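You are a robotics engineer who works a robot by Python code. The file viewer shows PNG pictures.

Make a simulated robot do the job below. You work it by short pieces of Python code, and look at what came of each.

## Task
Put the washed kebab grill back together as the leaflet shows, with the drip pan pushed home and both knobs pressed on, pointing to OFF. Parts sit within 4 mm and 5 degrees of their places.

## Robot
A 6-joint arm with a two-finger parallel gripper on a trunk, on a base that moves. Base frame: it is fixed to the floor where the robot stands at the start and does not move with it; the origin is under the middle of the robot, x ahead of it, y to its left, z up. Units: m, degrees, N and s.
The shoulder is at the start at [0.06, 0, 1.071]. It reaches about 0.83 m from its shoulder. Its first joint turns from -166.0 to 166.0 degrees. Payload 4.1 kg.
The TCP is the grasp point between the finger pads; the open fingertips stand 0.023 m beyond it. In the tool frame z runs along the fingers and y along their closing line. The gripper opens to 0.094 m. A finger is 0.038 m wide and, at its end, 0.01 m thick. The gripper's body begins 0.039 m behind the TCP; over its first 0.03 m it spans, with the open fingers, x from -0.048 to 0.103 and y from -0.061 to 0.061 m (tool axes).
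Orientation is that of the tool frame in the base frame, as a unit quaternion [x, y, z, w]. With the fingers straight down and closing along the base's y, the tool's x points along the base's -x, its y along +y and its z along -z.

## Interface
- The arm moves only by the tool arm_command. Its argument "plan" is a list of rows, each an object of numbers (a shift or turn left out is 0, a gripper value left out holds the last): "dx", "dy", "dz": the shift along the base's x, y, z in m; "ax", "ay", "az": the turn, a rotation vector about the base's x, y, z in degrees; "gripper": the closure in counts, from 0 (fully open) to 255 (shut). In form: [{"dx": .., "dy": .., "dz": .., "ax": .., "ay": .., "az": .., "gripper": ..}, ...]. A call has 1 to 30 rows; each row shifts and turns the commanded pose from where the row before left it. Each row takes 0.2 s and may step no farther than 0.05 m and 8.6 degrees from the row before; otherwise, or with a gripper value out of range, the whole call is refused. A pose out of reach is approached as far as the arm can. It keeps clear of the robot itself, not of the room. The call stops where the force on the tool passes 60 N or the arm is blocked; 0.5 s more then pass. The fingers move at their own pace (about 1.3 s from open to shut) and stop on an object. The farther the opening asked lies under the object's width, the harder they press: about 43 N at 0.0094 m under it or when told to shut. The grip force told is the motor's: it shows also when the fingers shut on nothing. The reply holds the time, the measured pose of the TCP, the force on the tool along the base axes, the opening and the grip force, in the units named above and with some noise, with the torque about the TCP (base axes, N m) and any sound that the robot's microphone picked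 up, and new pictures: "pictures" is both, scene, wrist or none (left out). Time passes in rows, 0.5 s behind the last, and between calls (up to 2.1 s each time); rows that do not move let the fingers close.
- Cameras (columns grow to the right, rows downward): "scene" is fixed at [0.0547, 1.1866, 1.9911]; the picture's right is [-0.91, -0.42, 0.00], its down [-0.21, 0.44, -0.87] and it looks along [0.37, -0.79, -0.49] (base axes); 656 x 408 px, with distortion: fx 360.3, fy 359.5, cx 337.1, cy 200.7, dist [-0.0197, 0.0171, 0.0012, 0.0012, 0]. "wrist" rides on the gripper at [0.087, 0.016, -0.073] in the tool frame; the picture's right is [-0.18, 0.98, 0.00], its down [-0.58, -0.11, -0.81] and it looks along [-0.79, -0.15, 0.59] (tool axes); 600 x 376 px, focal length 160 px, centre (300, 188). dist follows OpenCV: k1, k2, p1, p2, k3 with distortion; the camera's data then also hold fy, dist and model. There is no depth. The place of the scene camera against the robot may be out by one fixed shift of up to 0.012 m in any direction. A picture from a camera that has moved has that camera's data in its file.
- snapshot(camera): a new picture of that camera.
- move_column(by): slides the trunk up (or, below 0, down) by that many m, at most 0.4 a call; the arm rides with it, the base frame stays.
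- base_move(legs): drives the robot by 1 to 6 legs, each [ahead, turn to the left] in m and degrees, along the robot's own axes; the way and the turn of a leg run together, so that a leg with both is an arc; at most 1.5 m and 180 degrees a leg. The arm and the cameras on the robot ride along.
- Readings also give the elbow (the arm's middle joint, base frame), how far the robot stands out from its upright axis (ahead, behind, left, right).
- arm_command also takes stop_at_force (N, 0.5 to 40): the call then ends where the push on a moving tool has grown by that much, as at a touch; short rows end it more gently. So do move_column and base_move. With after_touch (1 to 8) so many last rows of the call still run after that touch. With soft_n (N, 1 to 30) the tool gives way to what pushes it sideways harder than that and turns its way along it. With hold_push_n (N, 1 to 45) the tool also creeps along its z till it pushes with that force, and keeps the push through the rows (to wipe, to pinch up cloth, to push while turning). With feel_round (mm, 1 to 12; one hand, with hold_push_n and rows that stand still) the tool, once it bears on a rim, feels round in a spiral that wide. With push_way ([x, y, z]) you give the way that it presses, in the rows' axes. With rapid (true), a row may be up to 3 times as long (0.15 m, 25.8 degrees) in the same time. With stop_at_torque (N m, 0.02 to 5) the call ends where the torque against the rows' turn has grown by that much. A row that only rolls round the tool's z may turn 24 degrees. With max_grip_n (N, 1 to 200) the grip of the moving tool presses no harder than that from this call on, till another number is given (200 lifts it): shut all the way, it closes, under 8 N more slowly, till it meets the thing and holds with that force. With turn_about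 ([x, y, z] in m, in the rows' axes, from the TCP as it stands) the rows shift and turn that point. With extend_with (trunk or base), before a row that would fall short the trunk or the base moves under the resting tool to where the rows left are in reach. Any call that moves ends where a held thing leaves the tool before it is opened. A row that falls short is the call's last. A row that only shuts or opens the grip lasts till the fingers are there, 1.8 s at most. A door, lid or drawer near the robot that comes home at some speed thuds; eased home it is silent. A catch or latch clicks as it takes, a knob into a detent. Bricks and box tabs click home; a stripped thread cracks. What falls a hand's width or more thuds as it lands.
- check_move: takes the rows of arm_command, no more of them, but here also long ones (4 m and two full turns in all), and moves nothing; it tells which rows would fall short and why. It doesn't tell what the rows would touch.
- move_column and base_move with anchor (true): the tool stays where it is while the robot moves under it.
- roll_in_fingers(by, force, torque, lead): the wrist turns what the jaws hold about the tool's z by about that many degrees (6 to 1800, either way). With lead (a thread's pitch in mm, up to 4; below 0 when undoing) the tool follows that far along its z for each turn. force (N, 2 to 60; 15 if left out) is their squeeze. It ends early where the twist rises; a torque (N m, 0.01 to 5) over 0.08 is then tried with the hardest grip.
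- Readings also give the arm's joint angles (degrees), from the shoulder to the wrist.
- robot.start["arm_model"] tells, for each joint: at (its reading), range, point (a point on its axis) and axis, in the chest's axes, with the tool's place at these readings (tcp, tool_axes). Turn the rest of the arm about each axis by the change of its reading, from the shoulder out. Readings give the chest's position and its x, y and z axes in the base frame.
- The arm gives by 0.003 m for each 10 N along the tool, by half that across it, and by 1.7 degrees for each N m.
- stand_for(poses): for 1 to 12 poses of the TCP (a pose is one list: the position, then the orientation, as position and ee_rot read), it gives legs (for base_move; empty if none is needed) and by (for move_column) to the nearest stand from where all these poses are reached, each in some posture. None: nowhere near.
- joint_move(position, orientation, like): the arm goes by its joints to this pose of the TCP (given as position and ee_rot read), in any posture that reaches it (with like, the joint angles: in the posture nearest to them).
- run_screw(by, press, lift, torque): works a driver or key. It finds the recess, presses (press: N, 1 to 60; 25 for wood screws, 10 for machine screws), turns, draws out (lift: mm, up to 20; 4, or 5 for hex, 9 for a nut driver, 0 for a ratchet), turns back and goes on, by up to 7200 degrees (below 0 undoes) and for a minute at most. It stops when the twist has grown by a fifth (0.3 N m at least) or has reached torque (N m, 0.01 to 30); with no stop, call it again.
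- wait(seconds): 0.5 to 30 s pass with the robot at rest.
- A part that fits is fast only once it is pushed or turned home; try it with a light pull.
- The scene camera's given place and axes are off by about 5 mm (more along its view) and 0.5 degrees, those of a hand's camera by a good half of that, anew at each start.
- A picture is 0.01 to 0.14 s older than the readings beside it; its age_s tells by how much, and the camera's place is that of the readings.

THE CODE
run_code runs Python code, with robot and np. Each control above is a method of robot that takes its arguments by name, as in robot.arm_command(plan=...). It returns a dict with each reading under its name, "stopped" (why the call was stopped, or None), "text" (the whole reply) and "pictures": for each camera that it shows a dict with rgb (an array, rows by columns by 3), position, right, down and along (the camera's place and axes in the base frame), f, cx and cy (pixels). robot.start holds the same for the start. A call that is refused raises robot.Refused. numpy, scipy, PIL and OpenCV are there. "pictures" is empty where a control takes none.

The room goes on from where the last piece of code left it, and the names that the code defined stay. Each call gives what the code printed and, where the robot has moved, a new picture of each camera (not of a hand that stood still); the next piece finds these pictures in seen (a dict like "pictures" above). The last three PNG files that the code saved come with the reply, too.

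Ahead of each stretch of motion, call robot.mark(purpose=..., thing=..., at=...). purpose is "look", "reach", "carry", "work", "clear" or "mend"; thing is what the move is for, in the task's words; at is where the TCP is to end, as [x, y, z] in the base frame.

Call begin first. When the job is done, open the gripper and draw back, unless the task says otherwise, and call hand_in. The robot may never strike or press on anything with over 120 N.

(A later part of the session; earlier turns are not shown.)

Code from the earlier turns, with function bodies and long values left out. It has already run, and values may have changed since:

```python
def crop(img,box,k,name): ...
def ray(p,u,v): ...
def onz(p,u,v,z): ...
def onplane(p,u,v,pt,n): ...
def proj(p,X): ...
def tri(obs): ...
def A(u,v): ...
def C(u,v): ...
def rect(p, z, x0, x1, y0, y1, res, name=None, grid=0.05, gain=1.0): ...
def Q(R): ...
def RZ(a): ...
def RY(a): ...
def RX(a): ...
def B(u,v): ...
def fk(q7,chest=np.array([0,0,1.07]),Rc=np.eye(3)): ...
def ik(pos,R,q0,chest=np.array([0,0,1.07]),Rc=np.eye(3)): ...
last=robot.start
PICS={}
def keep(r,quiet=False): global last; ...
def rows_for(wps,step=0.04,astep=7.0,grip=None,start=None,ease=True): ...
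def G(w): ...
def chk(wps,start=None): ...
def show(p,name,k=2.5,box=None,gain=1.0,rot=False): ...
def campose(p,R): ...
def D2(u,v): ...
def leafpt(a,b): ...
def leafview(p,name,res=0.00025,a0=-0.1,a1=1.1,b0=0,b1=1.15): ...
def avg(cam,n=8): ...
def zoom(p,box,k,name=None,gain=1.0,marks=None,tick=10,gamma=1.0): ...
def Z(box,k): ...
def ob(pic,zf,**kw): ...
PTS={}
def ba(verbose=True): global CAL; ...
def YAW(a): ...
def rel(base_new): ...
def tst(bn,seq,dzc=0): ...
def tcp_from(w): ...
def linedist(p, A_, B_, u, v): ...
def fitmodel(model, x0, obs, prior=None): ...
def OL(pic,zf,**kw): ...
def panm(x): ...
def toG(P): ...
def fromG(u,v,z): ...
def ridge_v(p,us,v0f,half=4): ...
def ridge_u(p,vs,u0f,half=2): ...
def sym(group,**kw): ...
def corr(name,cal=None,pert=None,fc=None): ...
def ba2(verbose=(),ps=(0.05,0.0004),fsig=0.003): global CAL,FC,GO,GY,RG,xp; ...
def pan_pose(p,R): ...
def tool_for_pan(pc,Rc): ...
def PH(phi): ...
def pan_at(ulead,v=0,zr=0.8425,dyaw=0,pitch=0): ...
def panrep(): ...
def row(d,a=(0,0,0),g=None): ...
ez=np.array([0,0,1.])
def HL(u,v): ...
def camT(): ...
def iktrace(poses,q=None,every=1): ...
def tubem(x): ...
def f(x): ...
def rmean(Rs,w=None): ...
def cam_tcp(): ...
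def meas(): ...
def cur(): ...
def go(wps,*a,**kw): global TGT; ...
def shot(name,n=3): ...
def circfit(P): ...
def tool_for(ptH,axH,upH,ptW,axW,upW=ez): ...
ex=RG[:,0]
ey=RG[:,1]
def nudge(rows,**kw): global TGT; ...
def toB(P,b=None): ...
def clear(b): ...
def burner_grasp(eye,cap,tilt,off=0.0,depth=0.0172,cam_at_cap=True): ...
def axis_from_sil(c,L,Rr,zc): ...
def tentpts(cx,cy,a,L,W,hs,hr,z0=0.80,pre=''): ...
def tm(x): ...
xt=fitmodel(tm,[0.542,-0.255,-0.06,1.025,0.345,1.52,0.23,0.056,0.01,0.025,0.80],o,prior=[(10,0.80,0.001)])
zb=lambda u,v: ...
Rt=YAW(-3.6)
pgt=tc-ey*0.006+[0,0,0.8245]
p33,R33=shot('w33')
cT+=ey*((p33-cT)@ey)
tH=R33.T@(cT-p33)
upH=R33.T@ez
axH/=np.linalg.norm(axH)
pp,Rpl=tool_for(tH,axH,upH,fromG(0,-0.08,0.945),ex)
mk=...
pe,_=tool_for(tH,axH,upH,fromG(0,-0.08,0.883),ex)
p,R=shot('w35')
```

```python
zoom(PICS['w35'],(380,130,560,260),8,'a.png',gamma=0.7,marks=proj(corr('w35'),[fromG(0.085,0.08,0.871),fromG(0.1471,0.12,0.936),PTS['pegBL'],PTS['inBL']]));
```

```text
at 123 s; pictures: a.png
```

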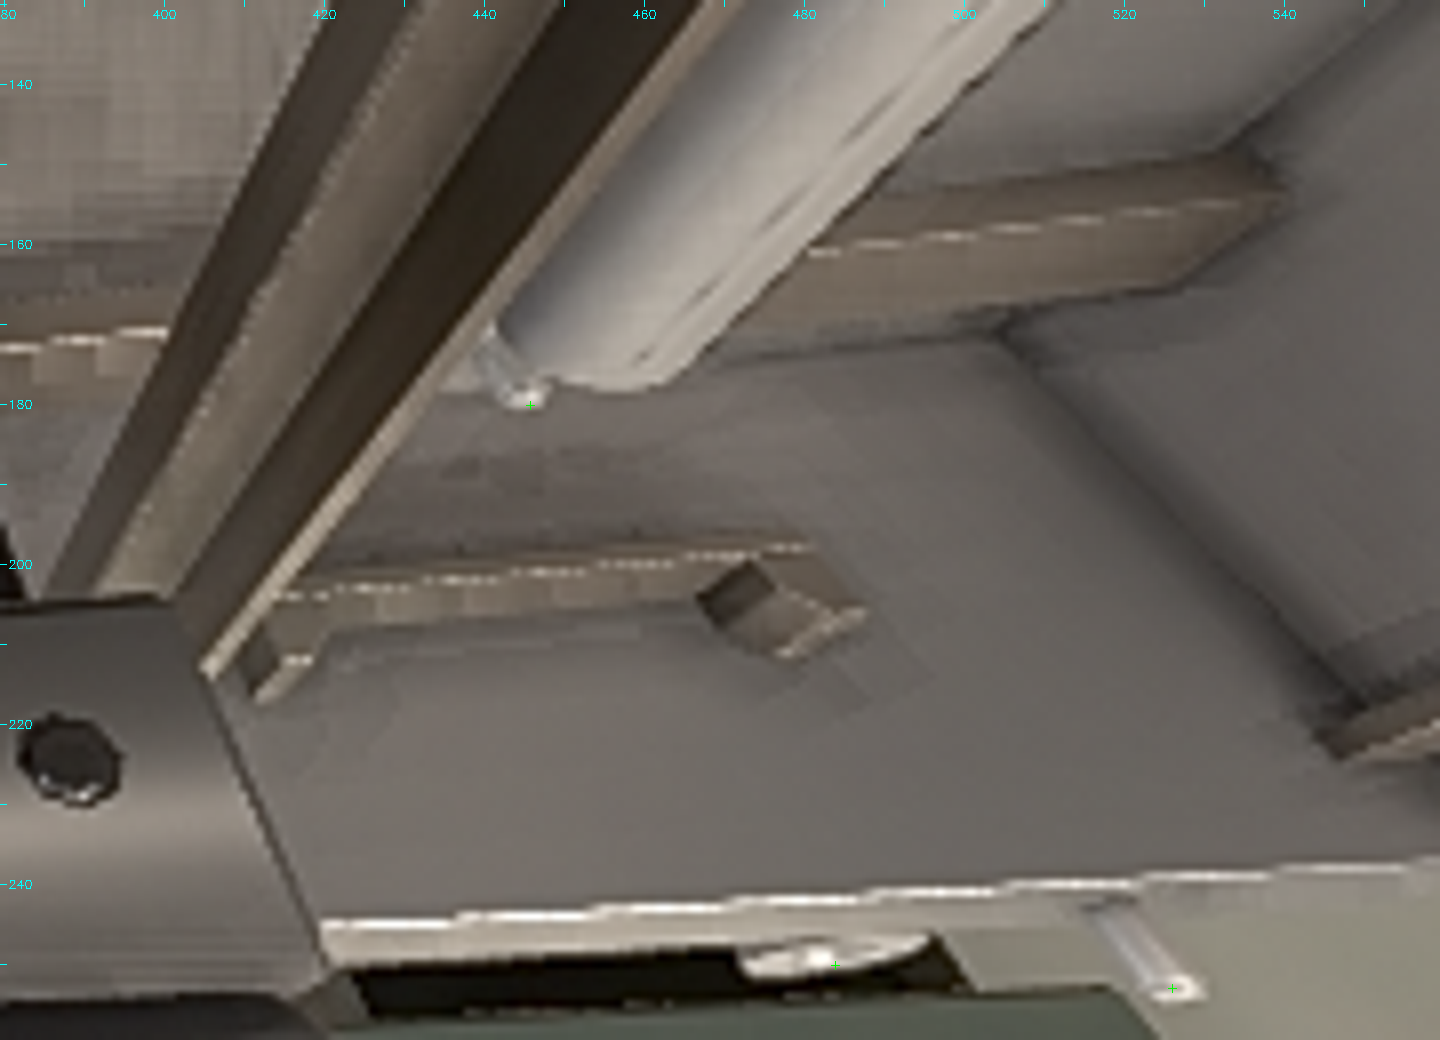

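```python
nudge([row(-0.0018*ey),row(-0.001*ez),row(0*ez,g=G(0.074)),row(0*ez),row(0*ez)])
robot.mark(purpose="clear",thing="heat tent",at=[0.66,-0.19,1.05])
p,R=cur()
go([(p+[0,0,0.07],R),([0.66,-0.19,1.05],YAW(-83))],0.04,8.3)
shot('w36')
def simlegs(legs,b=None,n=12):
    x,y,h=b or last['robot x, y, heading']; mins={}
    for d,t in legs:
        for i in range(n):
            h+=t/n/2; x+=d/n*np.cos(np.radians(h)); y+=d/n*np.sin(np.radians(h)); h+=t/n/2
            for k,v in clear([x,y,h]).items(): mins[k]=min(mins.get(k,9),float(v))
        print('  ->',round(x,3),round(y,3),round(h,1),mins); mins={}
simlegs([[0,60],[0.15,22],[0.495,0],[0,-90]])
zoom(PICS['w36'],(250,0,600,220),4,'a.png',gamma=0.7);
```

```text
t 124.3 stop None p [ 0.6232 -0.1081  0.9146] F [0.2, -0.2, -0.3] T [0.0, 0.02, 0.0] open 0.0746 grip 0.1
   q [-20.8, 49.0, 0.0, 93.1, -0.5, 37.7, 32.8] base [0.1316, -0.3578, 8.3] chest [0.1309, -0.3574, 1.1558]
   >> mean force: [-0.48, 0.14, 0.02] | joints allow a turn about the tool's z of: [140.0, -200.0]
t 127.3 stop None p [ 0.6599 -0.1911  1.05  ] F [0.8, -0.3, -0.2] T [-0.02, 0.0, 0.01] open 0.0746 grip 0.1
   q [-10.1, 33.3, 0.0, 93.2, 0.3, 53.4, 101.2] base [0.1316, -0.3578, 8.3] chest [0.1309, -0.3575, 1.1558]
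   >> joints allow a turn about the tool's z of: [70.0, -270.0]
  -> 0.132 -0.358 68.3 {'leg': 0.036, 'firebox': 0.177, 'panel': 0.119}
  -> 0.159 -0.211 90.3 {'leg': 0.042, 'firebox': 0.187, 'panel': 0.12}
  -> 0.157 0.284 90.3 {'leg': 0.073, 'firebox': 0.218, 'panel': 0.151}
  -> 0.157 0.284 0.3 {'leg': 0.074, 'firebox': 0.161, 'panel': 0.097}
at 127 s; pictures: scene, wrist, a.png
```

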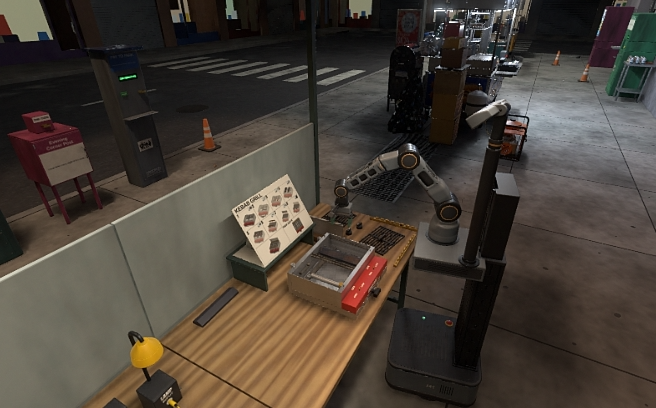

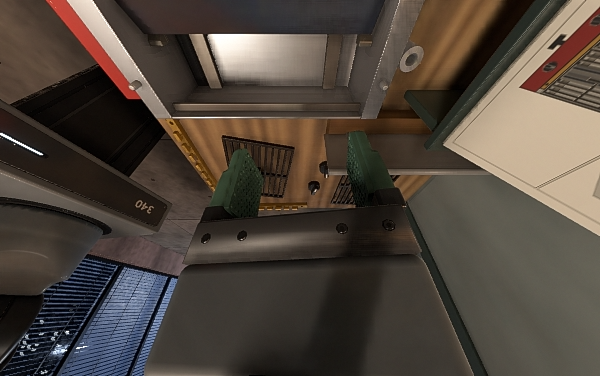

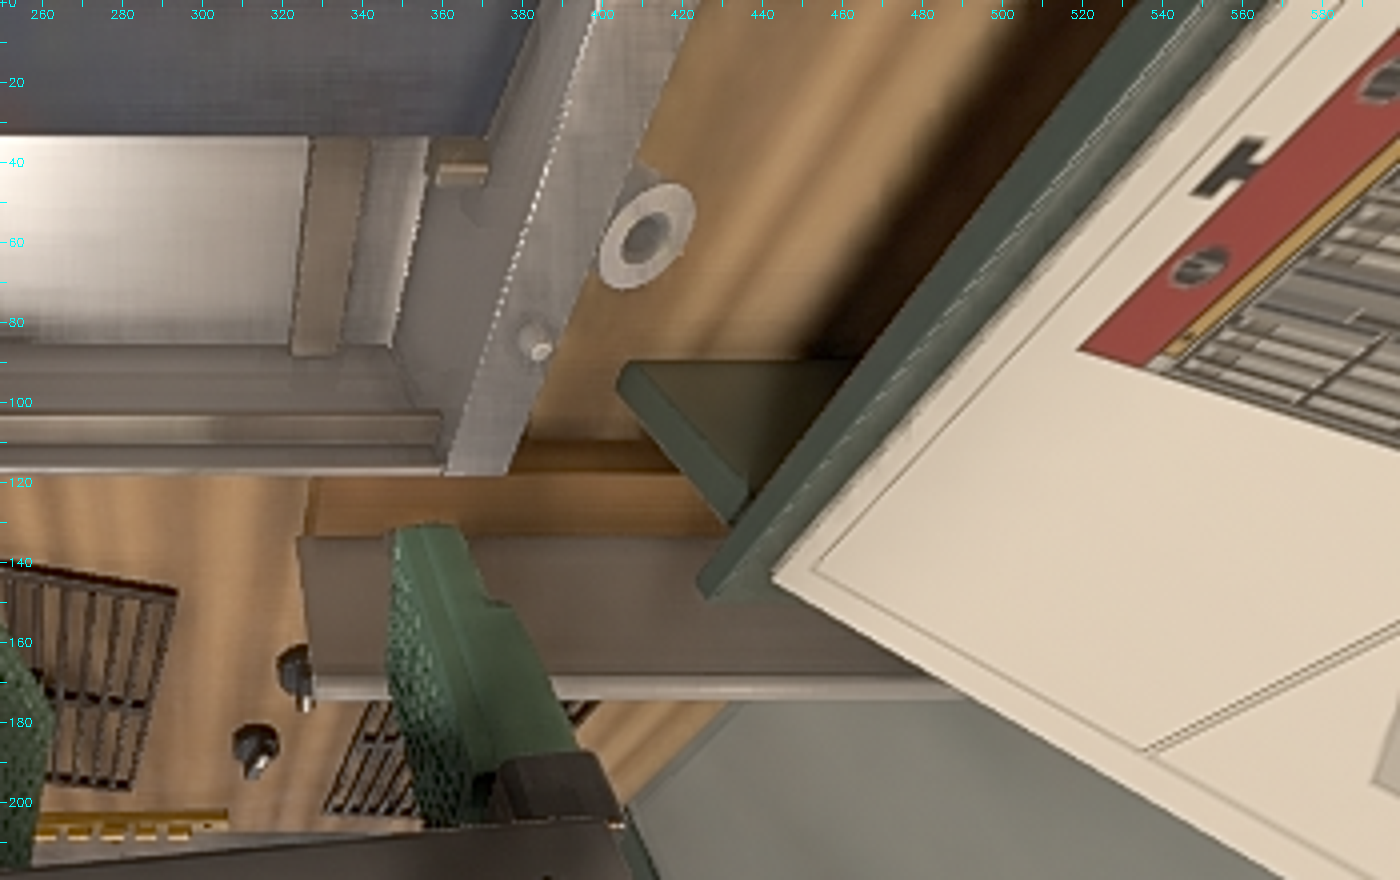

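```python
robot.mark(purpose="reach",thing="heat tent",at=[1.027,0.3465,0.825])
keep(robot.base_move(legs=[[0,60],[0.15,22],[0.495,0]]))
def plan_in(target,hd=None):
    x,y,h=last['robot x, y, heading']; d=np.array(target[:2])-[x,y]; a=np.degrees(np.arctan2(d[1],d[0]))
    # one turn, then an arc that ends on the wanted heading
    t=2*(target[2]-a); h0=target[2]-t
    L=np.linalg.norm(d)*(1 if abs(t)<1e-3 else np.radians(t/2)/np.sin(np.radians(t/2)))
    return [[0,round(h0-h,1)],[round(L,4),round(t,1)]]
L=plan_in([0.355,0.286,0]); print(L); simlegs(L)
```

```text
t 134.1 stop None p [0.0415 0.8289 1.051 ] F [0.1, 0.9, 0.4] T [0.03, -0.01, -0.02] open 0.0746 grip 0.2
   q [-10.1, 33.3, 0.0, 93.2, 0.2, 53.4, 101.1] base [0.1465, 0.2849, 91.6] chest [0.145, 0.2856, 1.1577]
[[0, np.float64(-91.0)], [np.float64(0.2085), np.float64(-0.6)]]
  -> 0.146 0.285 0.6 {'leg': 0.081, 'firebox': 0.171, 'panel': 0.107}
  -> 0.355 0.286 -0.0 {'leg': 0.021, 'firebox': 0.023, 'panel': 0.019}
at 134 s; pictures: scene, wrist
```

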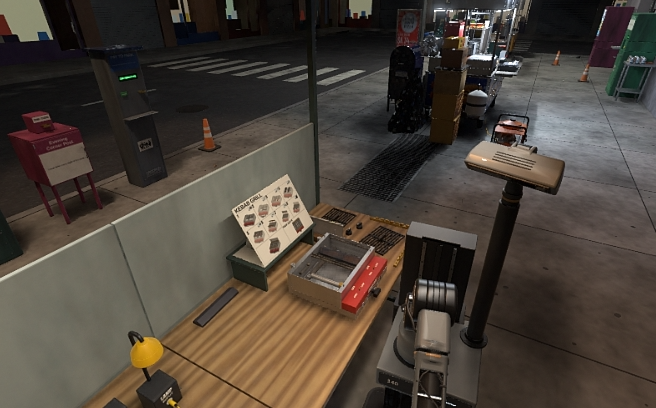

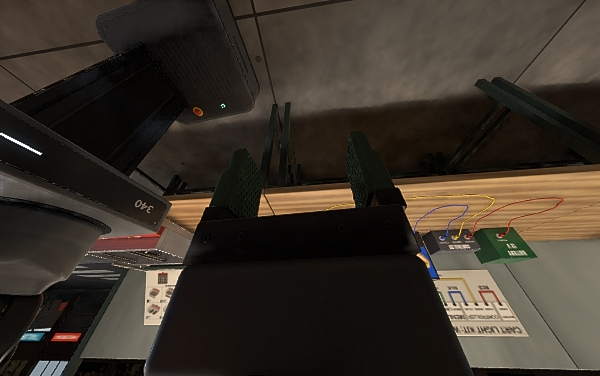

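```python
keep(robot.base_move(legs=[[0,-91.5]]))
x,y,h=last['robot x, y, heading']
d=np.array([0.355,0.286])-[x,y]; a=np.degrees(np.arctan2(d[1],d[0])); t=float(np.clip(2*(a-h),-6,6))
L=[[float(np.linalg.norm(d)),t]]; print(L); simlegs(L)
okc=min(clear([0.355,0.286,h+t]).values())
if okc>0.012 and abs(h+t)<3:
    keep(robot.base_move(legs=L)); print(clear(last['robot x, y, heading']))
```

```text
t 138.3 stop None p [0.6896 0.3818 1.05  ] F [-0.2, 0.7, -0.7] T [0.01, -0.01, -0.02] open 0.0746 grip 0.1
   q [-10.1, 33.2, 0.0, 93.4, 0.3, 53.3, 101.1] base [0.1427, 0.2868, 1.0] chest [0.1449, 0.286, 1.1577]
[[0.21230150729563838, -2.431807881832057]]
  -> 0.355 0.286 -1.4 {'leg': 0.022, 'firebox': 0.019, 'panel': 0.017}
t 140.2 stop None p [0.9022 0.3582 1.0503] F [0.0, 0.0, -0.4] T [-0.01, 0.02, 0.0] open 0.0746 grip 0.0
   q [-10.1, 33.2, 0.0, 93.4, 0.2, 53.3, 101.2] base [0.3528, 0.2854, -1.3] chest [0.3552, 0.2854, 1.1571]
{'leg': np.float64(0.025), 'firebox': np.float64(0.019), 'panel': np.float64(0.017)}
at 140 s; pictures: scene, wrist
```

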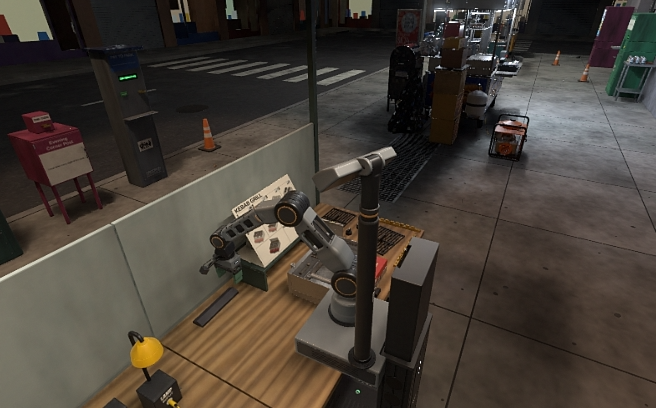

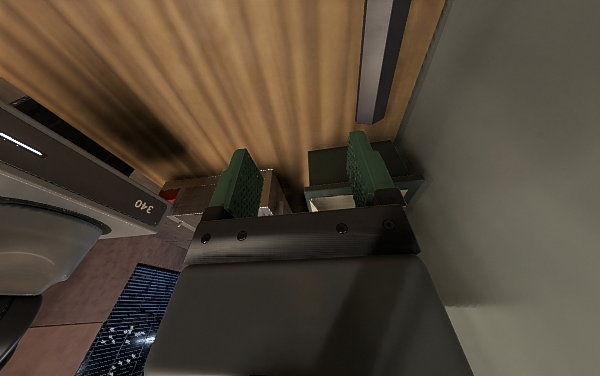

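```python
shot('w37')
Rt=YAW(np.degrees(xt[5])-180); pgt=np.array([xt[3],xt[4],0.8245])
go([(pgt+[-0.03,0,0.13],Rt),(pgt+[0,0,0.055],Rt)],0.035)
p,R=shot('w38'); m=tm(xt)
zoom(PICS['w38'],(200,0,420,230),5,'a.png',gamma=0.7,marks=proj(corr('w38'),[m['BsL'][0]*t+m['BsL'][1]*(1-t) for t in np.linspace(0,1,12)]+[m['BsR'][0]*t+m['BsR'][1]*(1-t) for t in np.linspace(0,1,12)]+[m['Bnr']]))
zoom(PICS['w37'],(340,80,410,135),14,'b.png',gamma=0.6,marks=proj(corr('w37'),[m[k] for k in ('Bnr','BnsL','BnsR','BnbL')]));
```

```text
t 142.9 stop None p [1.0278 0.3462 0.879 ] F [0.3, -0.3, -0.5] T [0.01, 0.01, 0.0] open 0.0746 grip 0.0
   q [-7.3, 75.2, 0.0, 46.5, -0.1, 58.4, 97.4] base [0.3525, 0.2854, -1.3] chest [0.3547, 0.2854, 1.1571]
   >> joints allow a turn about the tool's z of: [70.0, -270.0]
at 143 s; pictures: scene, wrist, a.png, b.png
```

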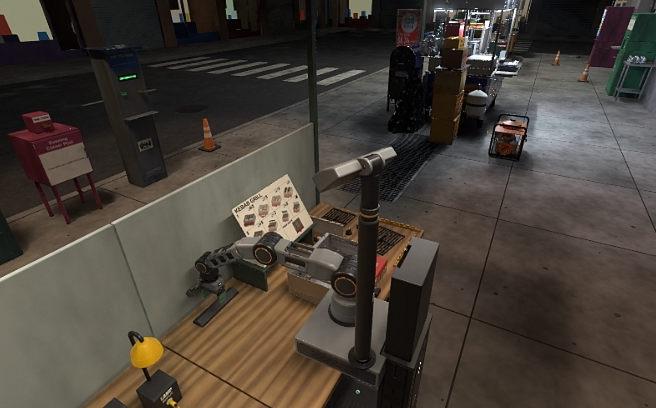

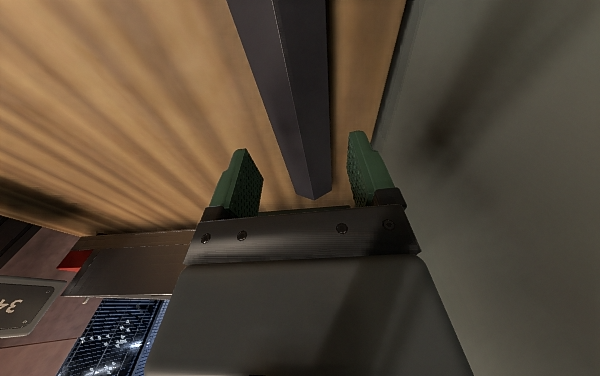

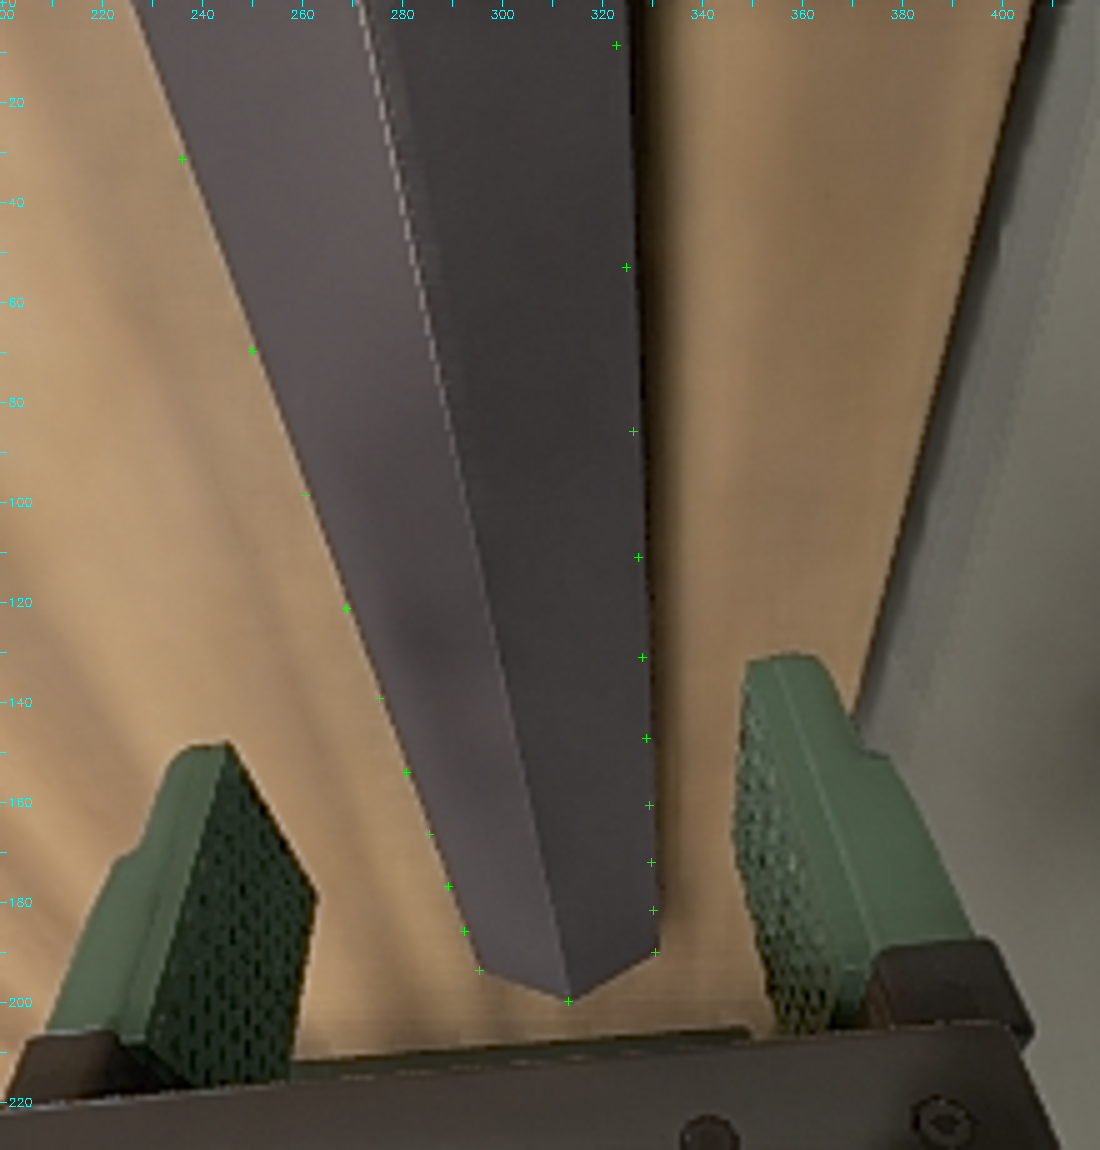

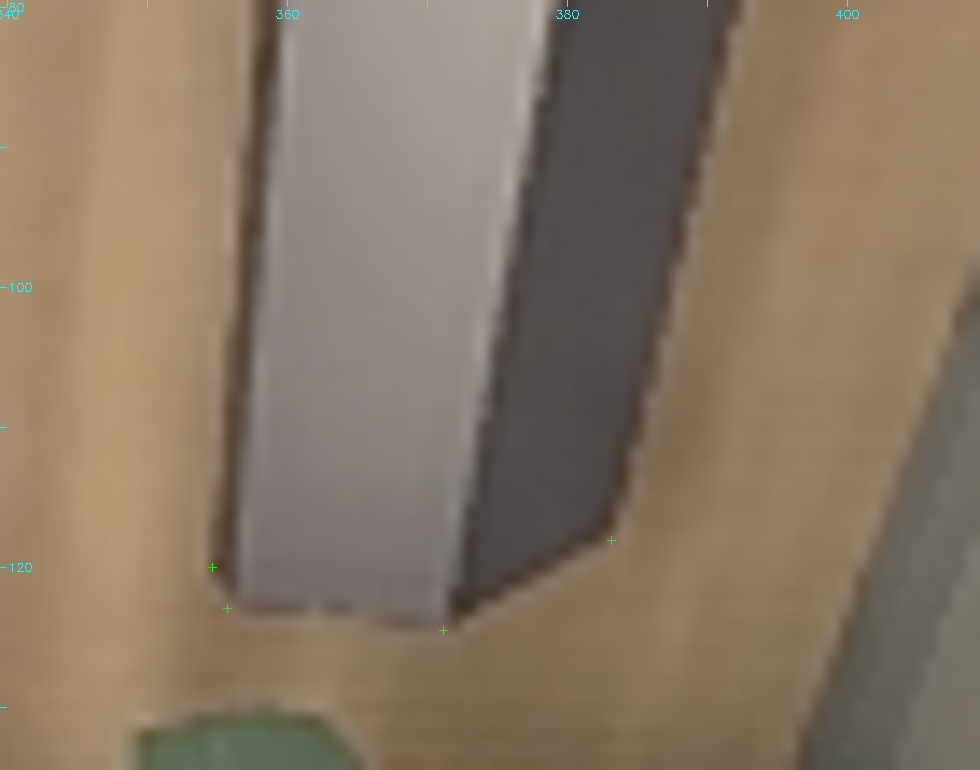

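```python
pgt+=[0.0005,0,0]
go([(pgt+[0,0,0.014],Rt)],0.02)
go([(pgt,Rt)],0.007,stop_at_force=4)
nudge([row([0,0,0],g=255)])
p39,R39=shot('w39'); print(p39)
ayT=RZ(np.degrees(xt[5]))[:,1]
cT=np.array([xt[3],xt[4]+0.0003,0.80]); cT+=ayT*((p39-cT)@ayT)
tH=R39.T@(cT-p39); upH=R39.T@ez; axH=np.array([-1.,0,0]); axH-=upH*(axH@upH); axH/=np.linalg.norm(axH); print(tH,upH)
if 0.05<last['opening']<0.06:
    robot.mark(purpose="carry",thing="heat tent",at=fromG(0,0.08,0.9145).tolist())
    pp,Rpl=tool_for(tH,axH,upH,fromG(0,0.08,0.945),ex)
    go([(p39+[-0.015,0,0.05],R39),([0.85,0.335,0.98],RZ(10)@R39),([0.70,0.20,1.005],RZ(60)@R39),(pp+[0.003,0.015,0.025],Rpl),(pp,Rpl)],0.04)
    p,R=shot('w40'); print(toG(p+R@tH),toG(p+R@(tH+0.115*axH)))
    mk=[fromG(0.118,v,0.935) for v in (-0.17,-0.14,-0.1,-0.03,0.0,0.04,0.15)]+[fromG(0.1471,-0.12,0.936),PTS['pegBR']]+[fromG(u,-0.08,0.9155) for u in (-0.05,0,0.05,0.115)]
    zoom(PICS['w40'],(50,0,500,240),4,'a.png',gamma=0.7,marks=proj(corr('w40'),mk));
```

```text
t 144.1 stop None p [1.0273 0.3477 0.8397] F [-0.7, -0.2, 0.8] T [-0.04, 0.0, -0.01] open 0.0746 grip 0.1
   q [-7.3, 81.3, 0.0, 41.8, -0.1, 57.0, 97.5] base [0.3525, 0.2854, -1.3] chest [0.3545, 0.2861, 1.1568]
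   >> joints allow a turn about the tool's z of: [70.0, -270.0]
t 145.3 stop None p [1.0277 0.3472 0.8256] F [0.7, 0.3, -0.4] T [0.02, -0.03, 0.02] open 0.0746 grip 0.0
   q [-7.3, 84.2, 0.0, 38.4, -0.1, 57.5, 97.4] base [0.3525, 0.2854, -1.3] chest [0.3545, 0.286, 1.1568]
   >> joints allow a turn about the tool's z of: [70.0, -270.0]
t 146.6 stop None p [1.0279 0.3474 0.8254] F [0.7, -0.6, -0.3] T [0.02, 0.02, -0.04] open 0.0552 grip 42.6
   q [-7.3, 84.3, 0.0, 38.3, -0.1, 57.5, 97.4] base [0.3525, 0.2854, -1.3] chest [0.3545, 0.286, 1.1568]
   >> mean force: [-0.17, -0.13, 0.25] | joints allow a turn about the tool's z of: [70.0, -270.0]
[1.0281 0.3468 0.8248]
[-0.      0.      0.0248] [-0.0022 -0.0006 -1.    ]
t 151.2 stop None p [0.6344 0.0505 0.971 ] F [-0.2, -0.8, -1.7] T [-0.01, 0.03, -0.01] open 0.0552 grip 42.2
   q [45.5, 20.5, 0.0, 134.2, 0.6, 25.1, -44.2] base [0.3525, 0.2854, -1.3] chest [0.3546, 0.2859, 1.1568]
   >> joints allow a turn about the tool's z of: [210.0, -130.0]
[0.0005 0.0795 0.9453] [0.1155 0.0795 0.9454]
at 151 s; pictures: scene, wrist, a.png
```

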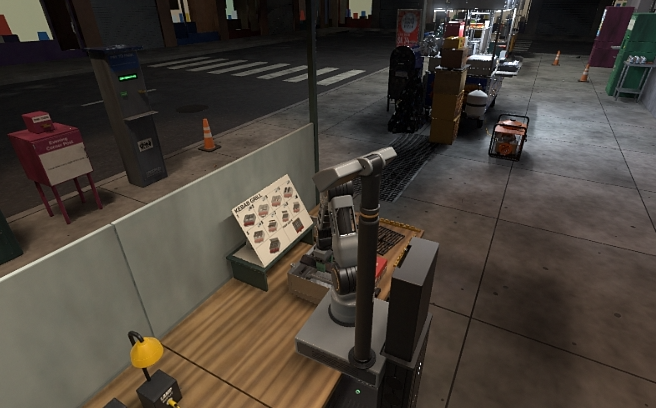

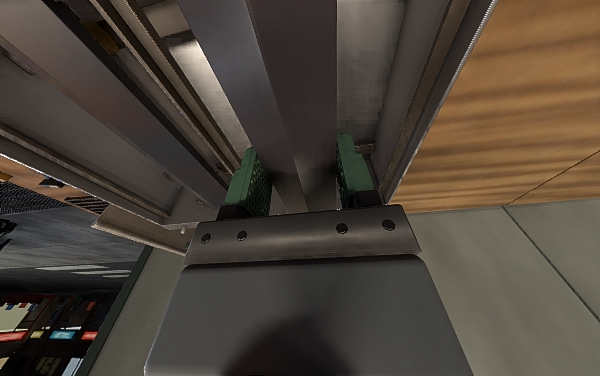

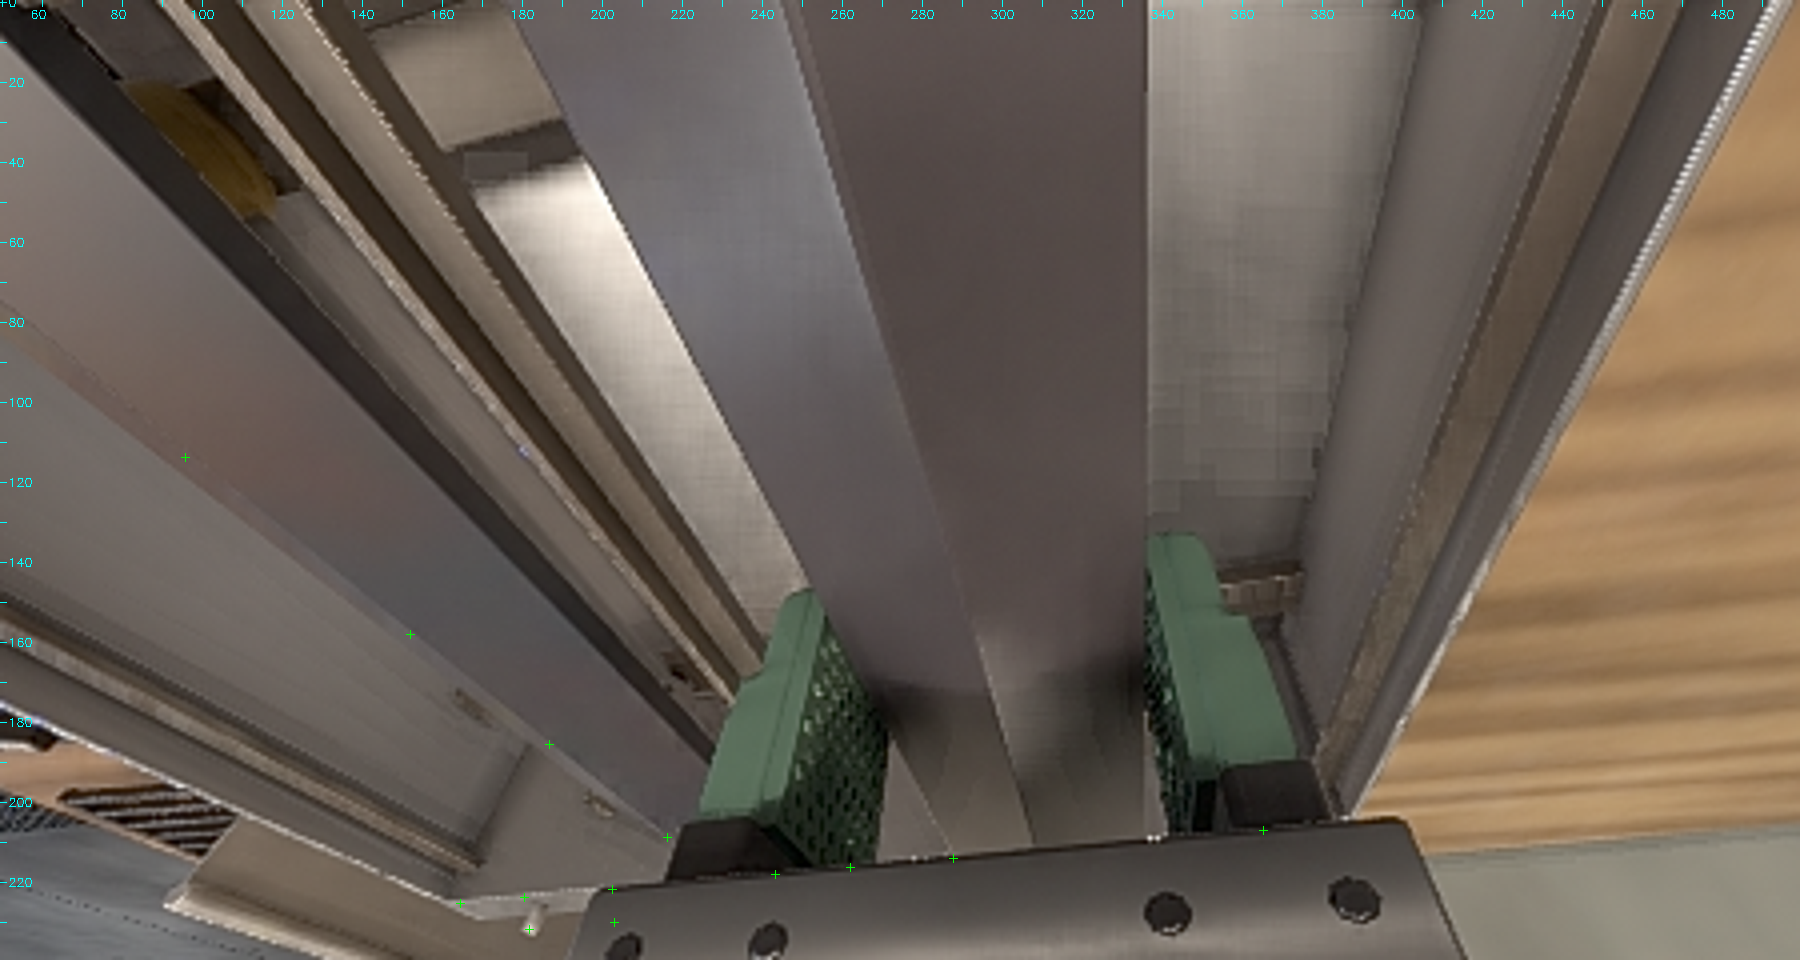

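```python
pe,_=tool_for(tH,axH,upH,fromG(0,0.08,0.883),ex)
go([(pe,Rpl)],0.007,stop_at_force=4)
p,R=shot('w41'); print(toG(p+R@tH),toG(p+R@(tH+0.115*axH)))
```

```text
t 154.3 stop stopped in row 10: the force on the tool changed by as much as was asked; the commanded pose now lies on the row's line, as far along as the tool got p [0.6333 0.0513 0.9155] F [0.2, -0.6, -1.7] T [0.0, 0.01, 0.01] open 0.0552 grip 42.4
   q [45.2, 31.1, 0.0, 132.9, -0.5, 16.0, -42.9] base [0.3525, 0.2854, -1.3] chest [0.3545, 0.2859, 1.1567]
   >> joints allow a turn about the tool's z of: [210.0, -130.0] | stopped in row 10: the force on the tool changed by as much as was asked; the commanded pose now lies on the row's line, as far along as the tool got
[0.0005 0.079  0.8902] [0.1155 0.0789 0.8898]
at 154 s; pictures: scene, wrist
```

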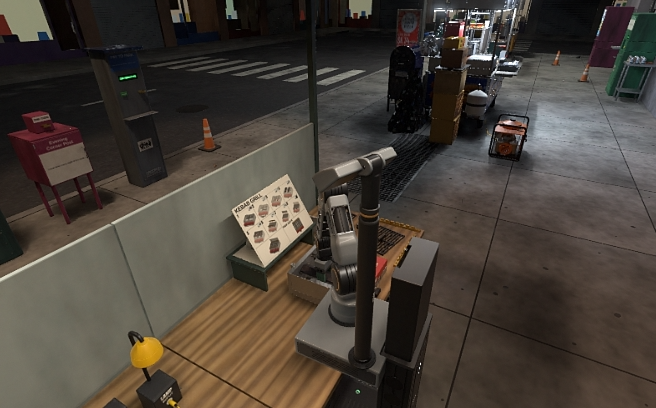

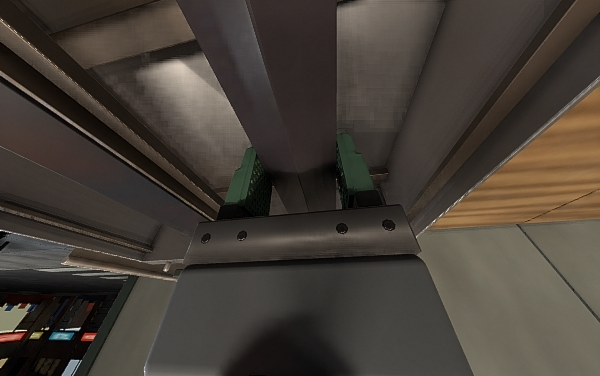

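```python
nudge([row(-0.001*ez+0.0005*ey),row(0*ez,g=G(0.074)),row(0*ez),row(0*ez)])
robot.mark(purpose="clear",thing="heat tent",at=[0.645,0.05,1.04])
p,R=cur()
go([(p+[0,0,0.07],R),([0.645,0.05,1.04],YAW(68))],0.04,8.3)
shot('w42')
L=[[-0.17,0],[-0.06,-25],[0,-65],[0.625,0]]; simlegs(L)
robot.mark(purpose="reach",thing="cooking grate",at=[0.525,-0.45,0.835])
keep(robot.base_move(legs=L))
L=plan_in([0.222,-0.315,5]); print(L); simlegs(L)
zoom(PICS['w42'],(150,0,550,220),4,'a.png',gamma=0.7);
```

```text
t 155.6 stop None p [0.6345 0.0521 0.9131] F [0.3, 0.3, -1.0] T [0.01, -0.03, -0.02] open 0.0743 grip 0.0
   q [45.2, 31.2, 0.0, 133.0, -0.6, 15.8, -42.7] base [0.3525, 0.2854, -1.3] chest [0.3545, 0.286, 1.1568]
   >> mean force: [0.0, 0.14, -0.17] | joints allow a turn about the tool's z of: [210.0, -130.0]
t 158.6 stop None p [0.6436 0.0498 1.041 ] F [0.1, -1.1, -0.6] T [0.0, 0.03, -0.02] open 0.0743 grip 0.1
   q [43.9, 10.1, 0.0, 131.4, -0.3, 38.5, -113.1] base [0.3525, 0.2854, -1.3] chest [0.3544, 0.286, 1.1568]
   >> joints allow a turn about the tool's z of: [280.0, -60.0]
  -> 0.183 0.289 -1.3 {'leg': 0.025, 'firebox': 0.019, 'panel': 0.016}
  -> 0.125 0.303 -26.3 {'leg': 0.056, 'firebox': 0.153, 'panel': 0.086}
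  -> 0.125 0.303 -91.3 {'leg': 0.086, 'firebox': 0.142, 'panel': 0.079}
  -> 0.111 -0.321 -91.3 {'leg': 0.051, 'firebox': 0.176, 'panel': 0.109}
t 167.3 stop None p [-0.1153 -0.6165  1.0399] F [0.0, 0.0, 0.2] T [0.02, 0.02, -0.01] open 0.0743 grip 0.0
   q [43.9, 10.0, 0.0, 131.4, -0.3, 38.6, -113.0] base [0.1245, -0.3259, -91.4] chest [0.122, -0.3252, 1.1571]
[[0, np.float64(99.2)], [np.float64(0.0981), np.float64(-2.8)]]
  -> 0.124 -0.326 7.8 {'leg': 0.038, 'firebox': 0.117, 'panel': 0.057}
  -> 0.222 -0.315 5.0 {'leg': 0.04, 'firebox': 0.09, 'panel': 0.024}
at 167 s; pictures: scene, wrist, a.png
```

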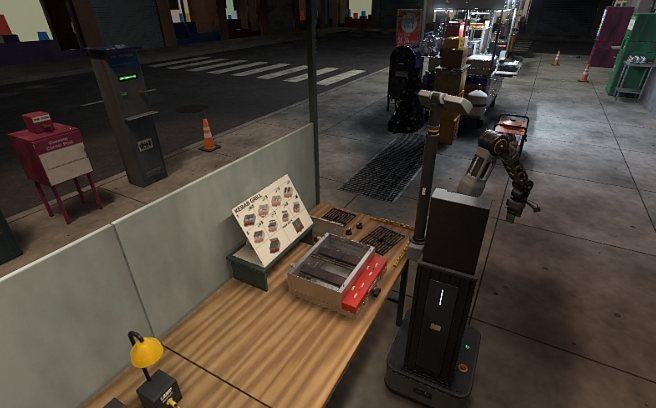

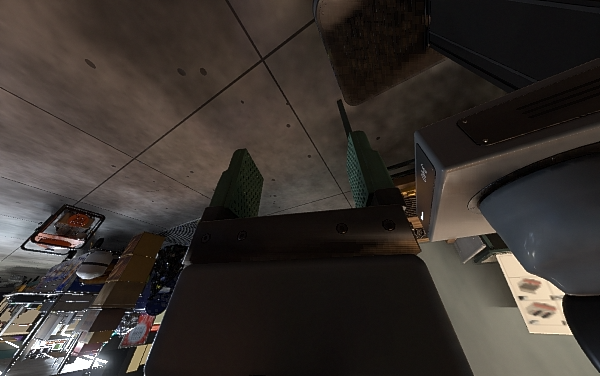

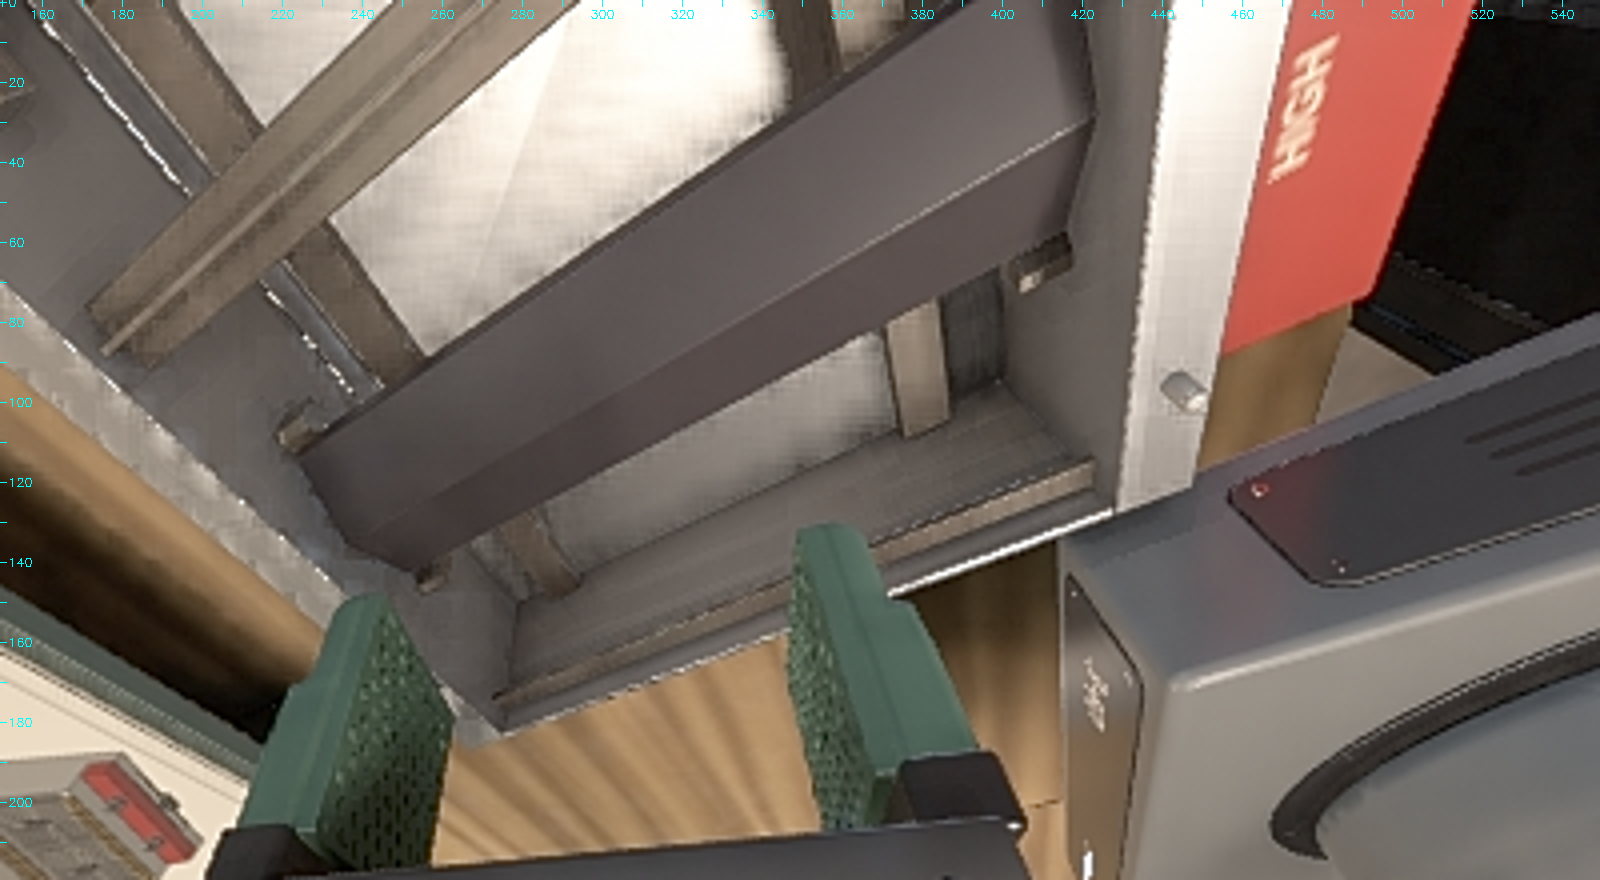

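```python
keep(robot.base_move(legs=[[0,99.2],[0.098,-2.8]]))
print(clear(last['robot x, y, heading']))
shot('w43')
zoom(PICS['w43'],(150,0,450,200),6,'a.png',gamma=0.55)
zoom(PICS['w22'],(150,0,370,185),7,'b.png',gamma=0.55)
zoom(PICS['w33'],(0,60,240,260),6,'c.png',gamma=0.55);
```

```text
t 173.1 stop None p [ 0.5374 -0.5159  1.04  ] F [-0.3, 0.1, 0.1] T [0.04, 0.0, 0.0] open 0.0743 grip 0.1
   q [43.9, 10.0, 0.0, 131.4, -0.3, 38.6, -113.0] base [0.2208, -0.3173, 5.0] chest [0.2208, -0.3153, 1.1571]
{'leg': np.float64(0.038), 'firebox': np.float64(0.091), 'panel': np.float64(0.025)}
at 173 s; pictures: scene, wrist, a.png, b.png, c.png
```

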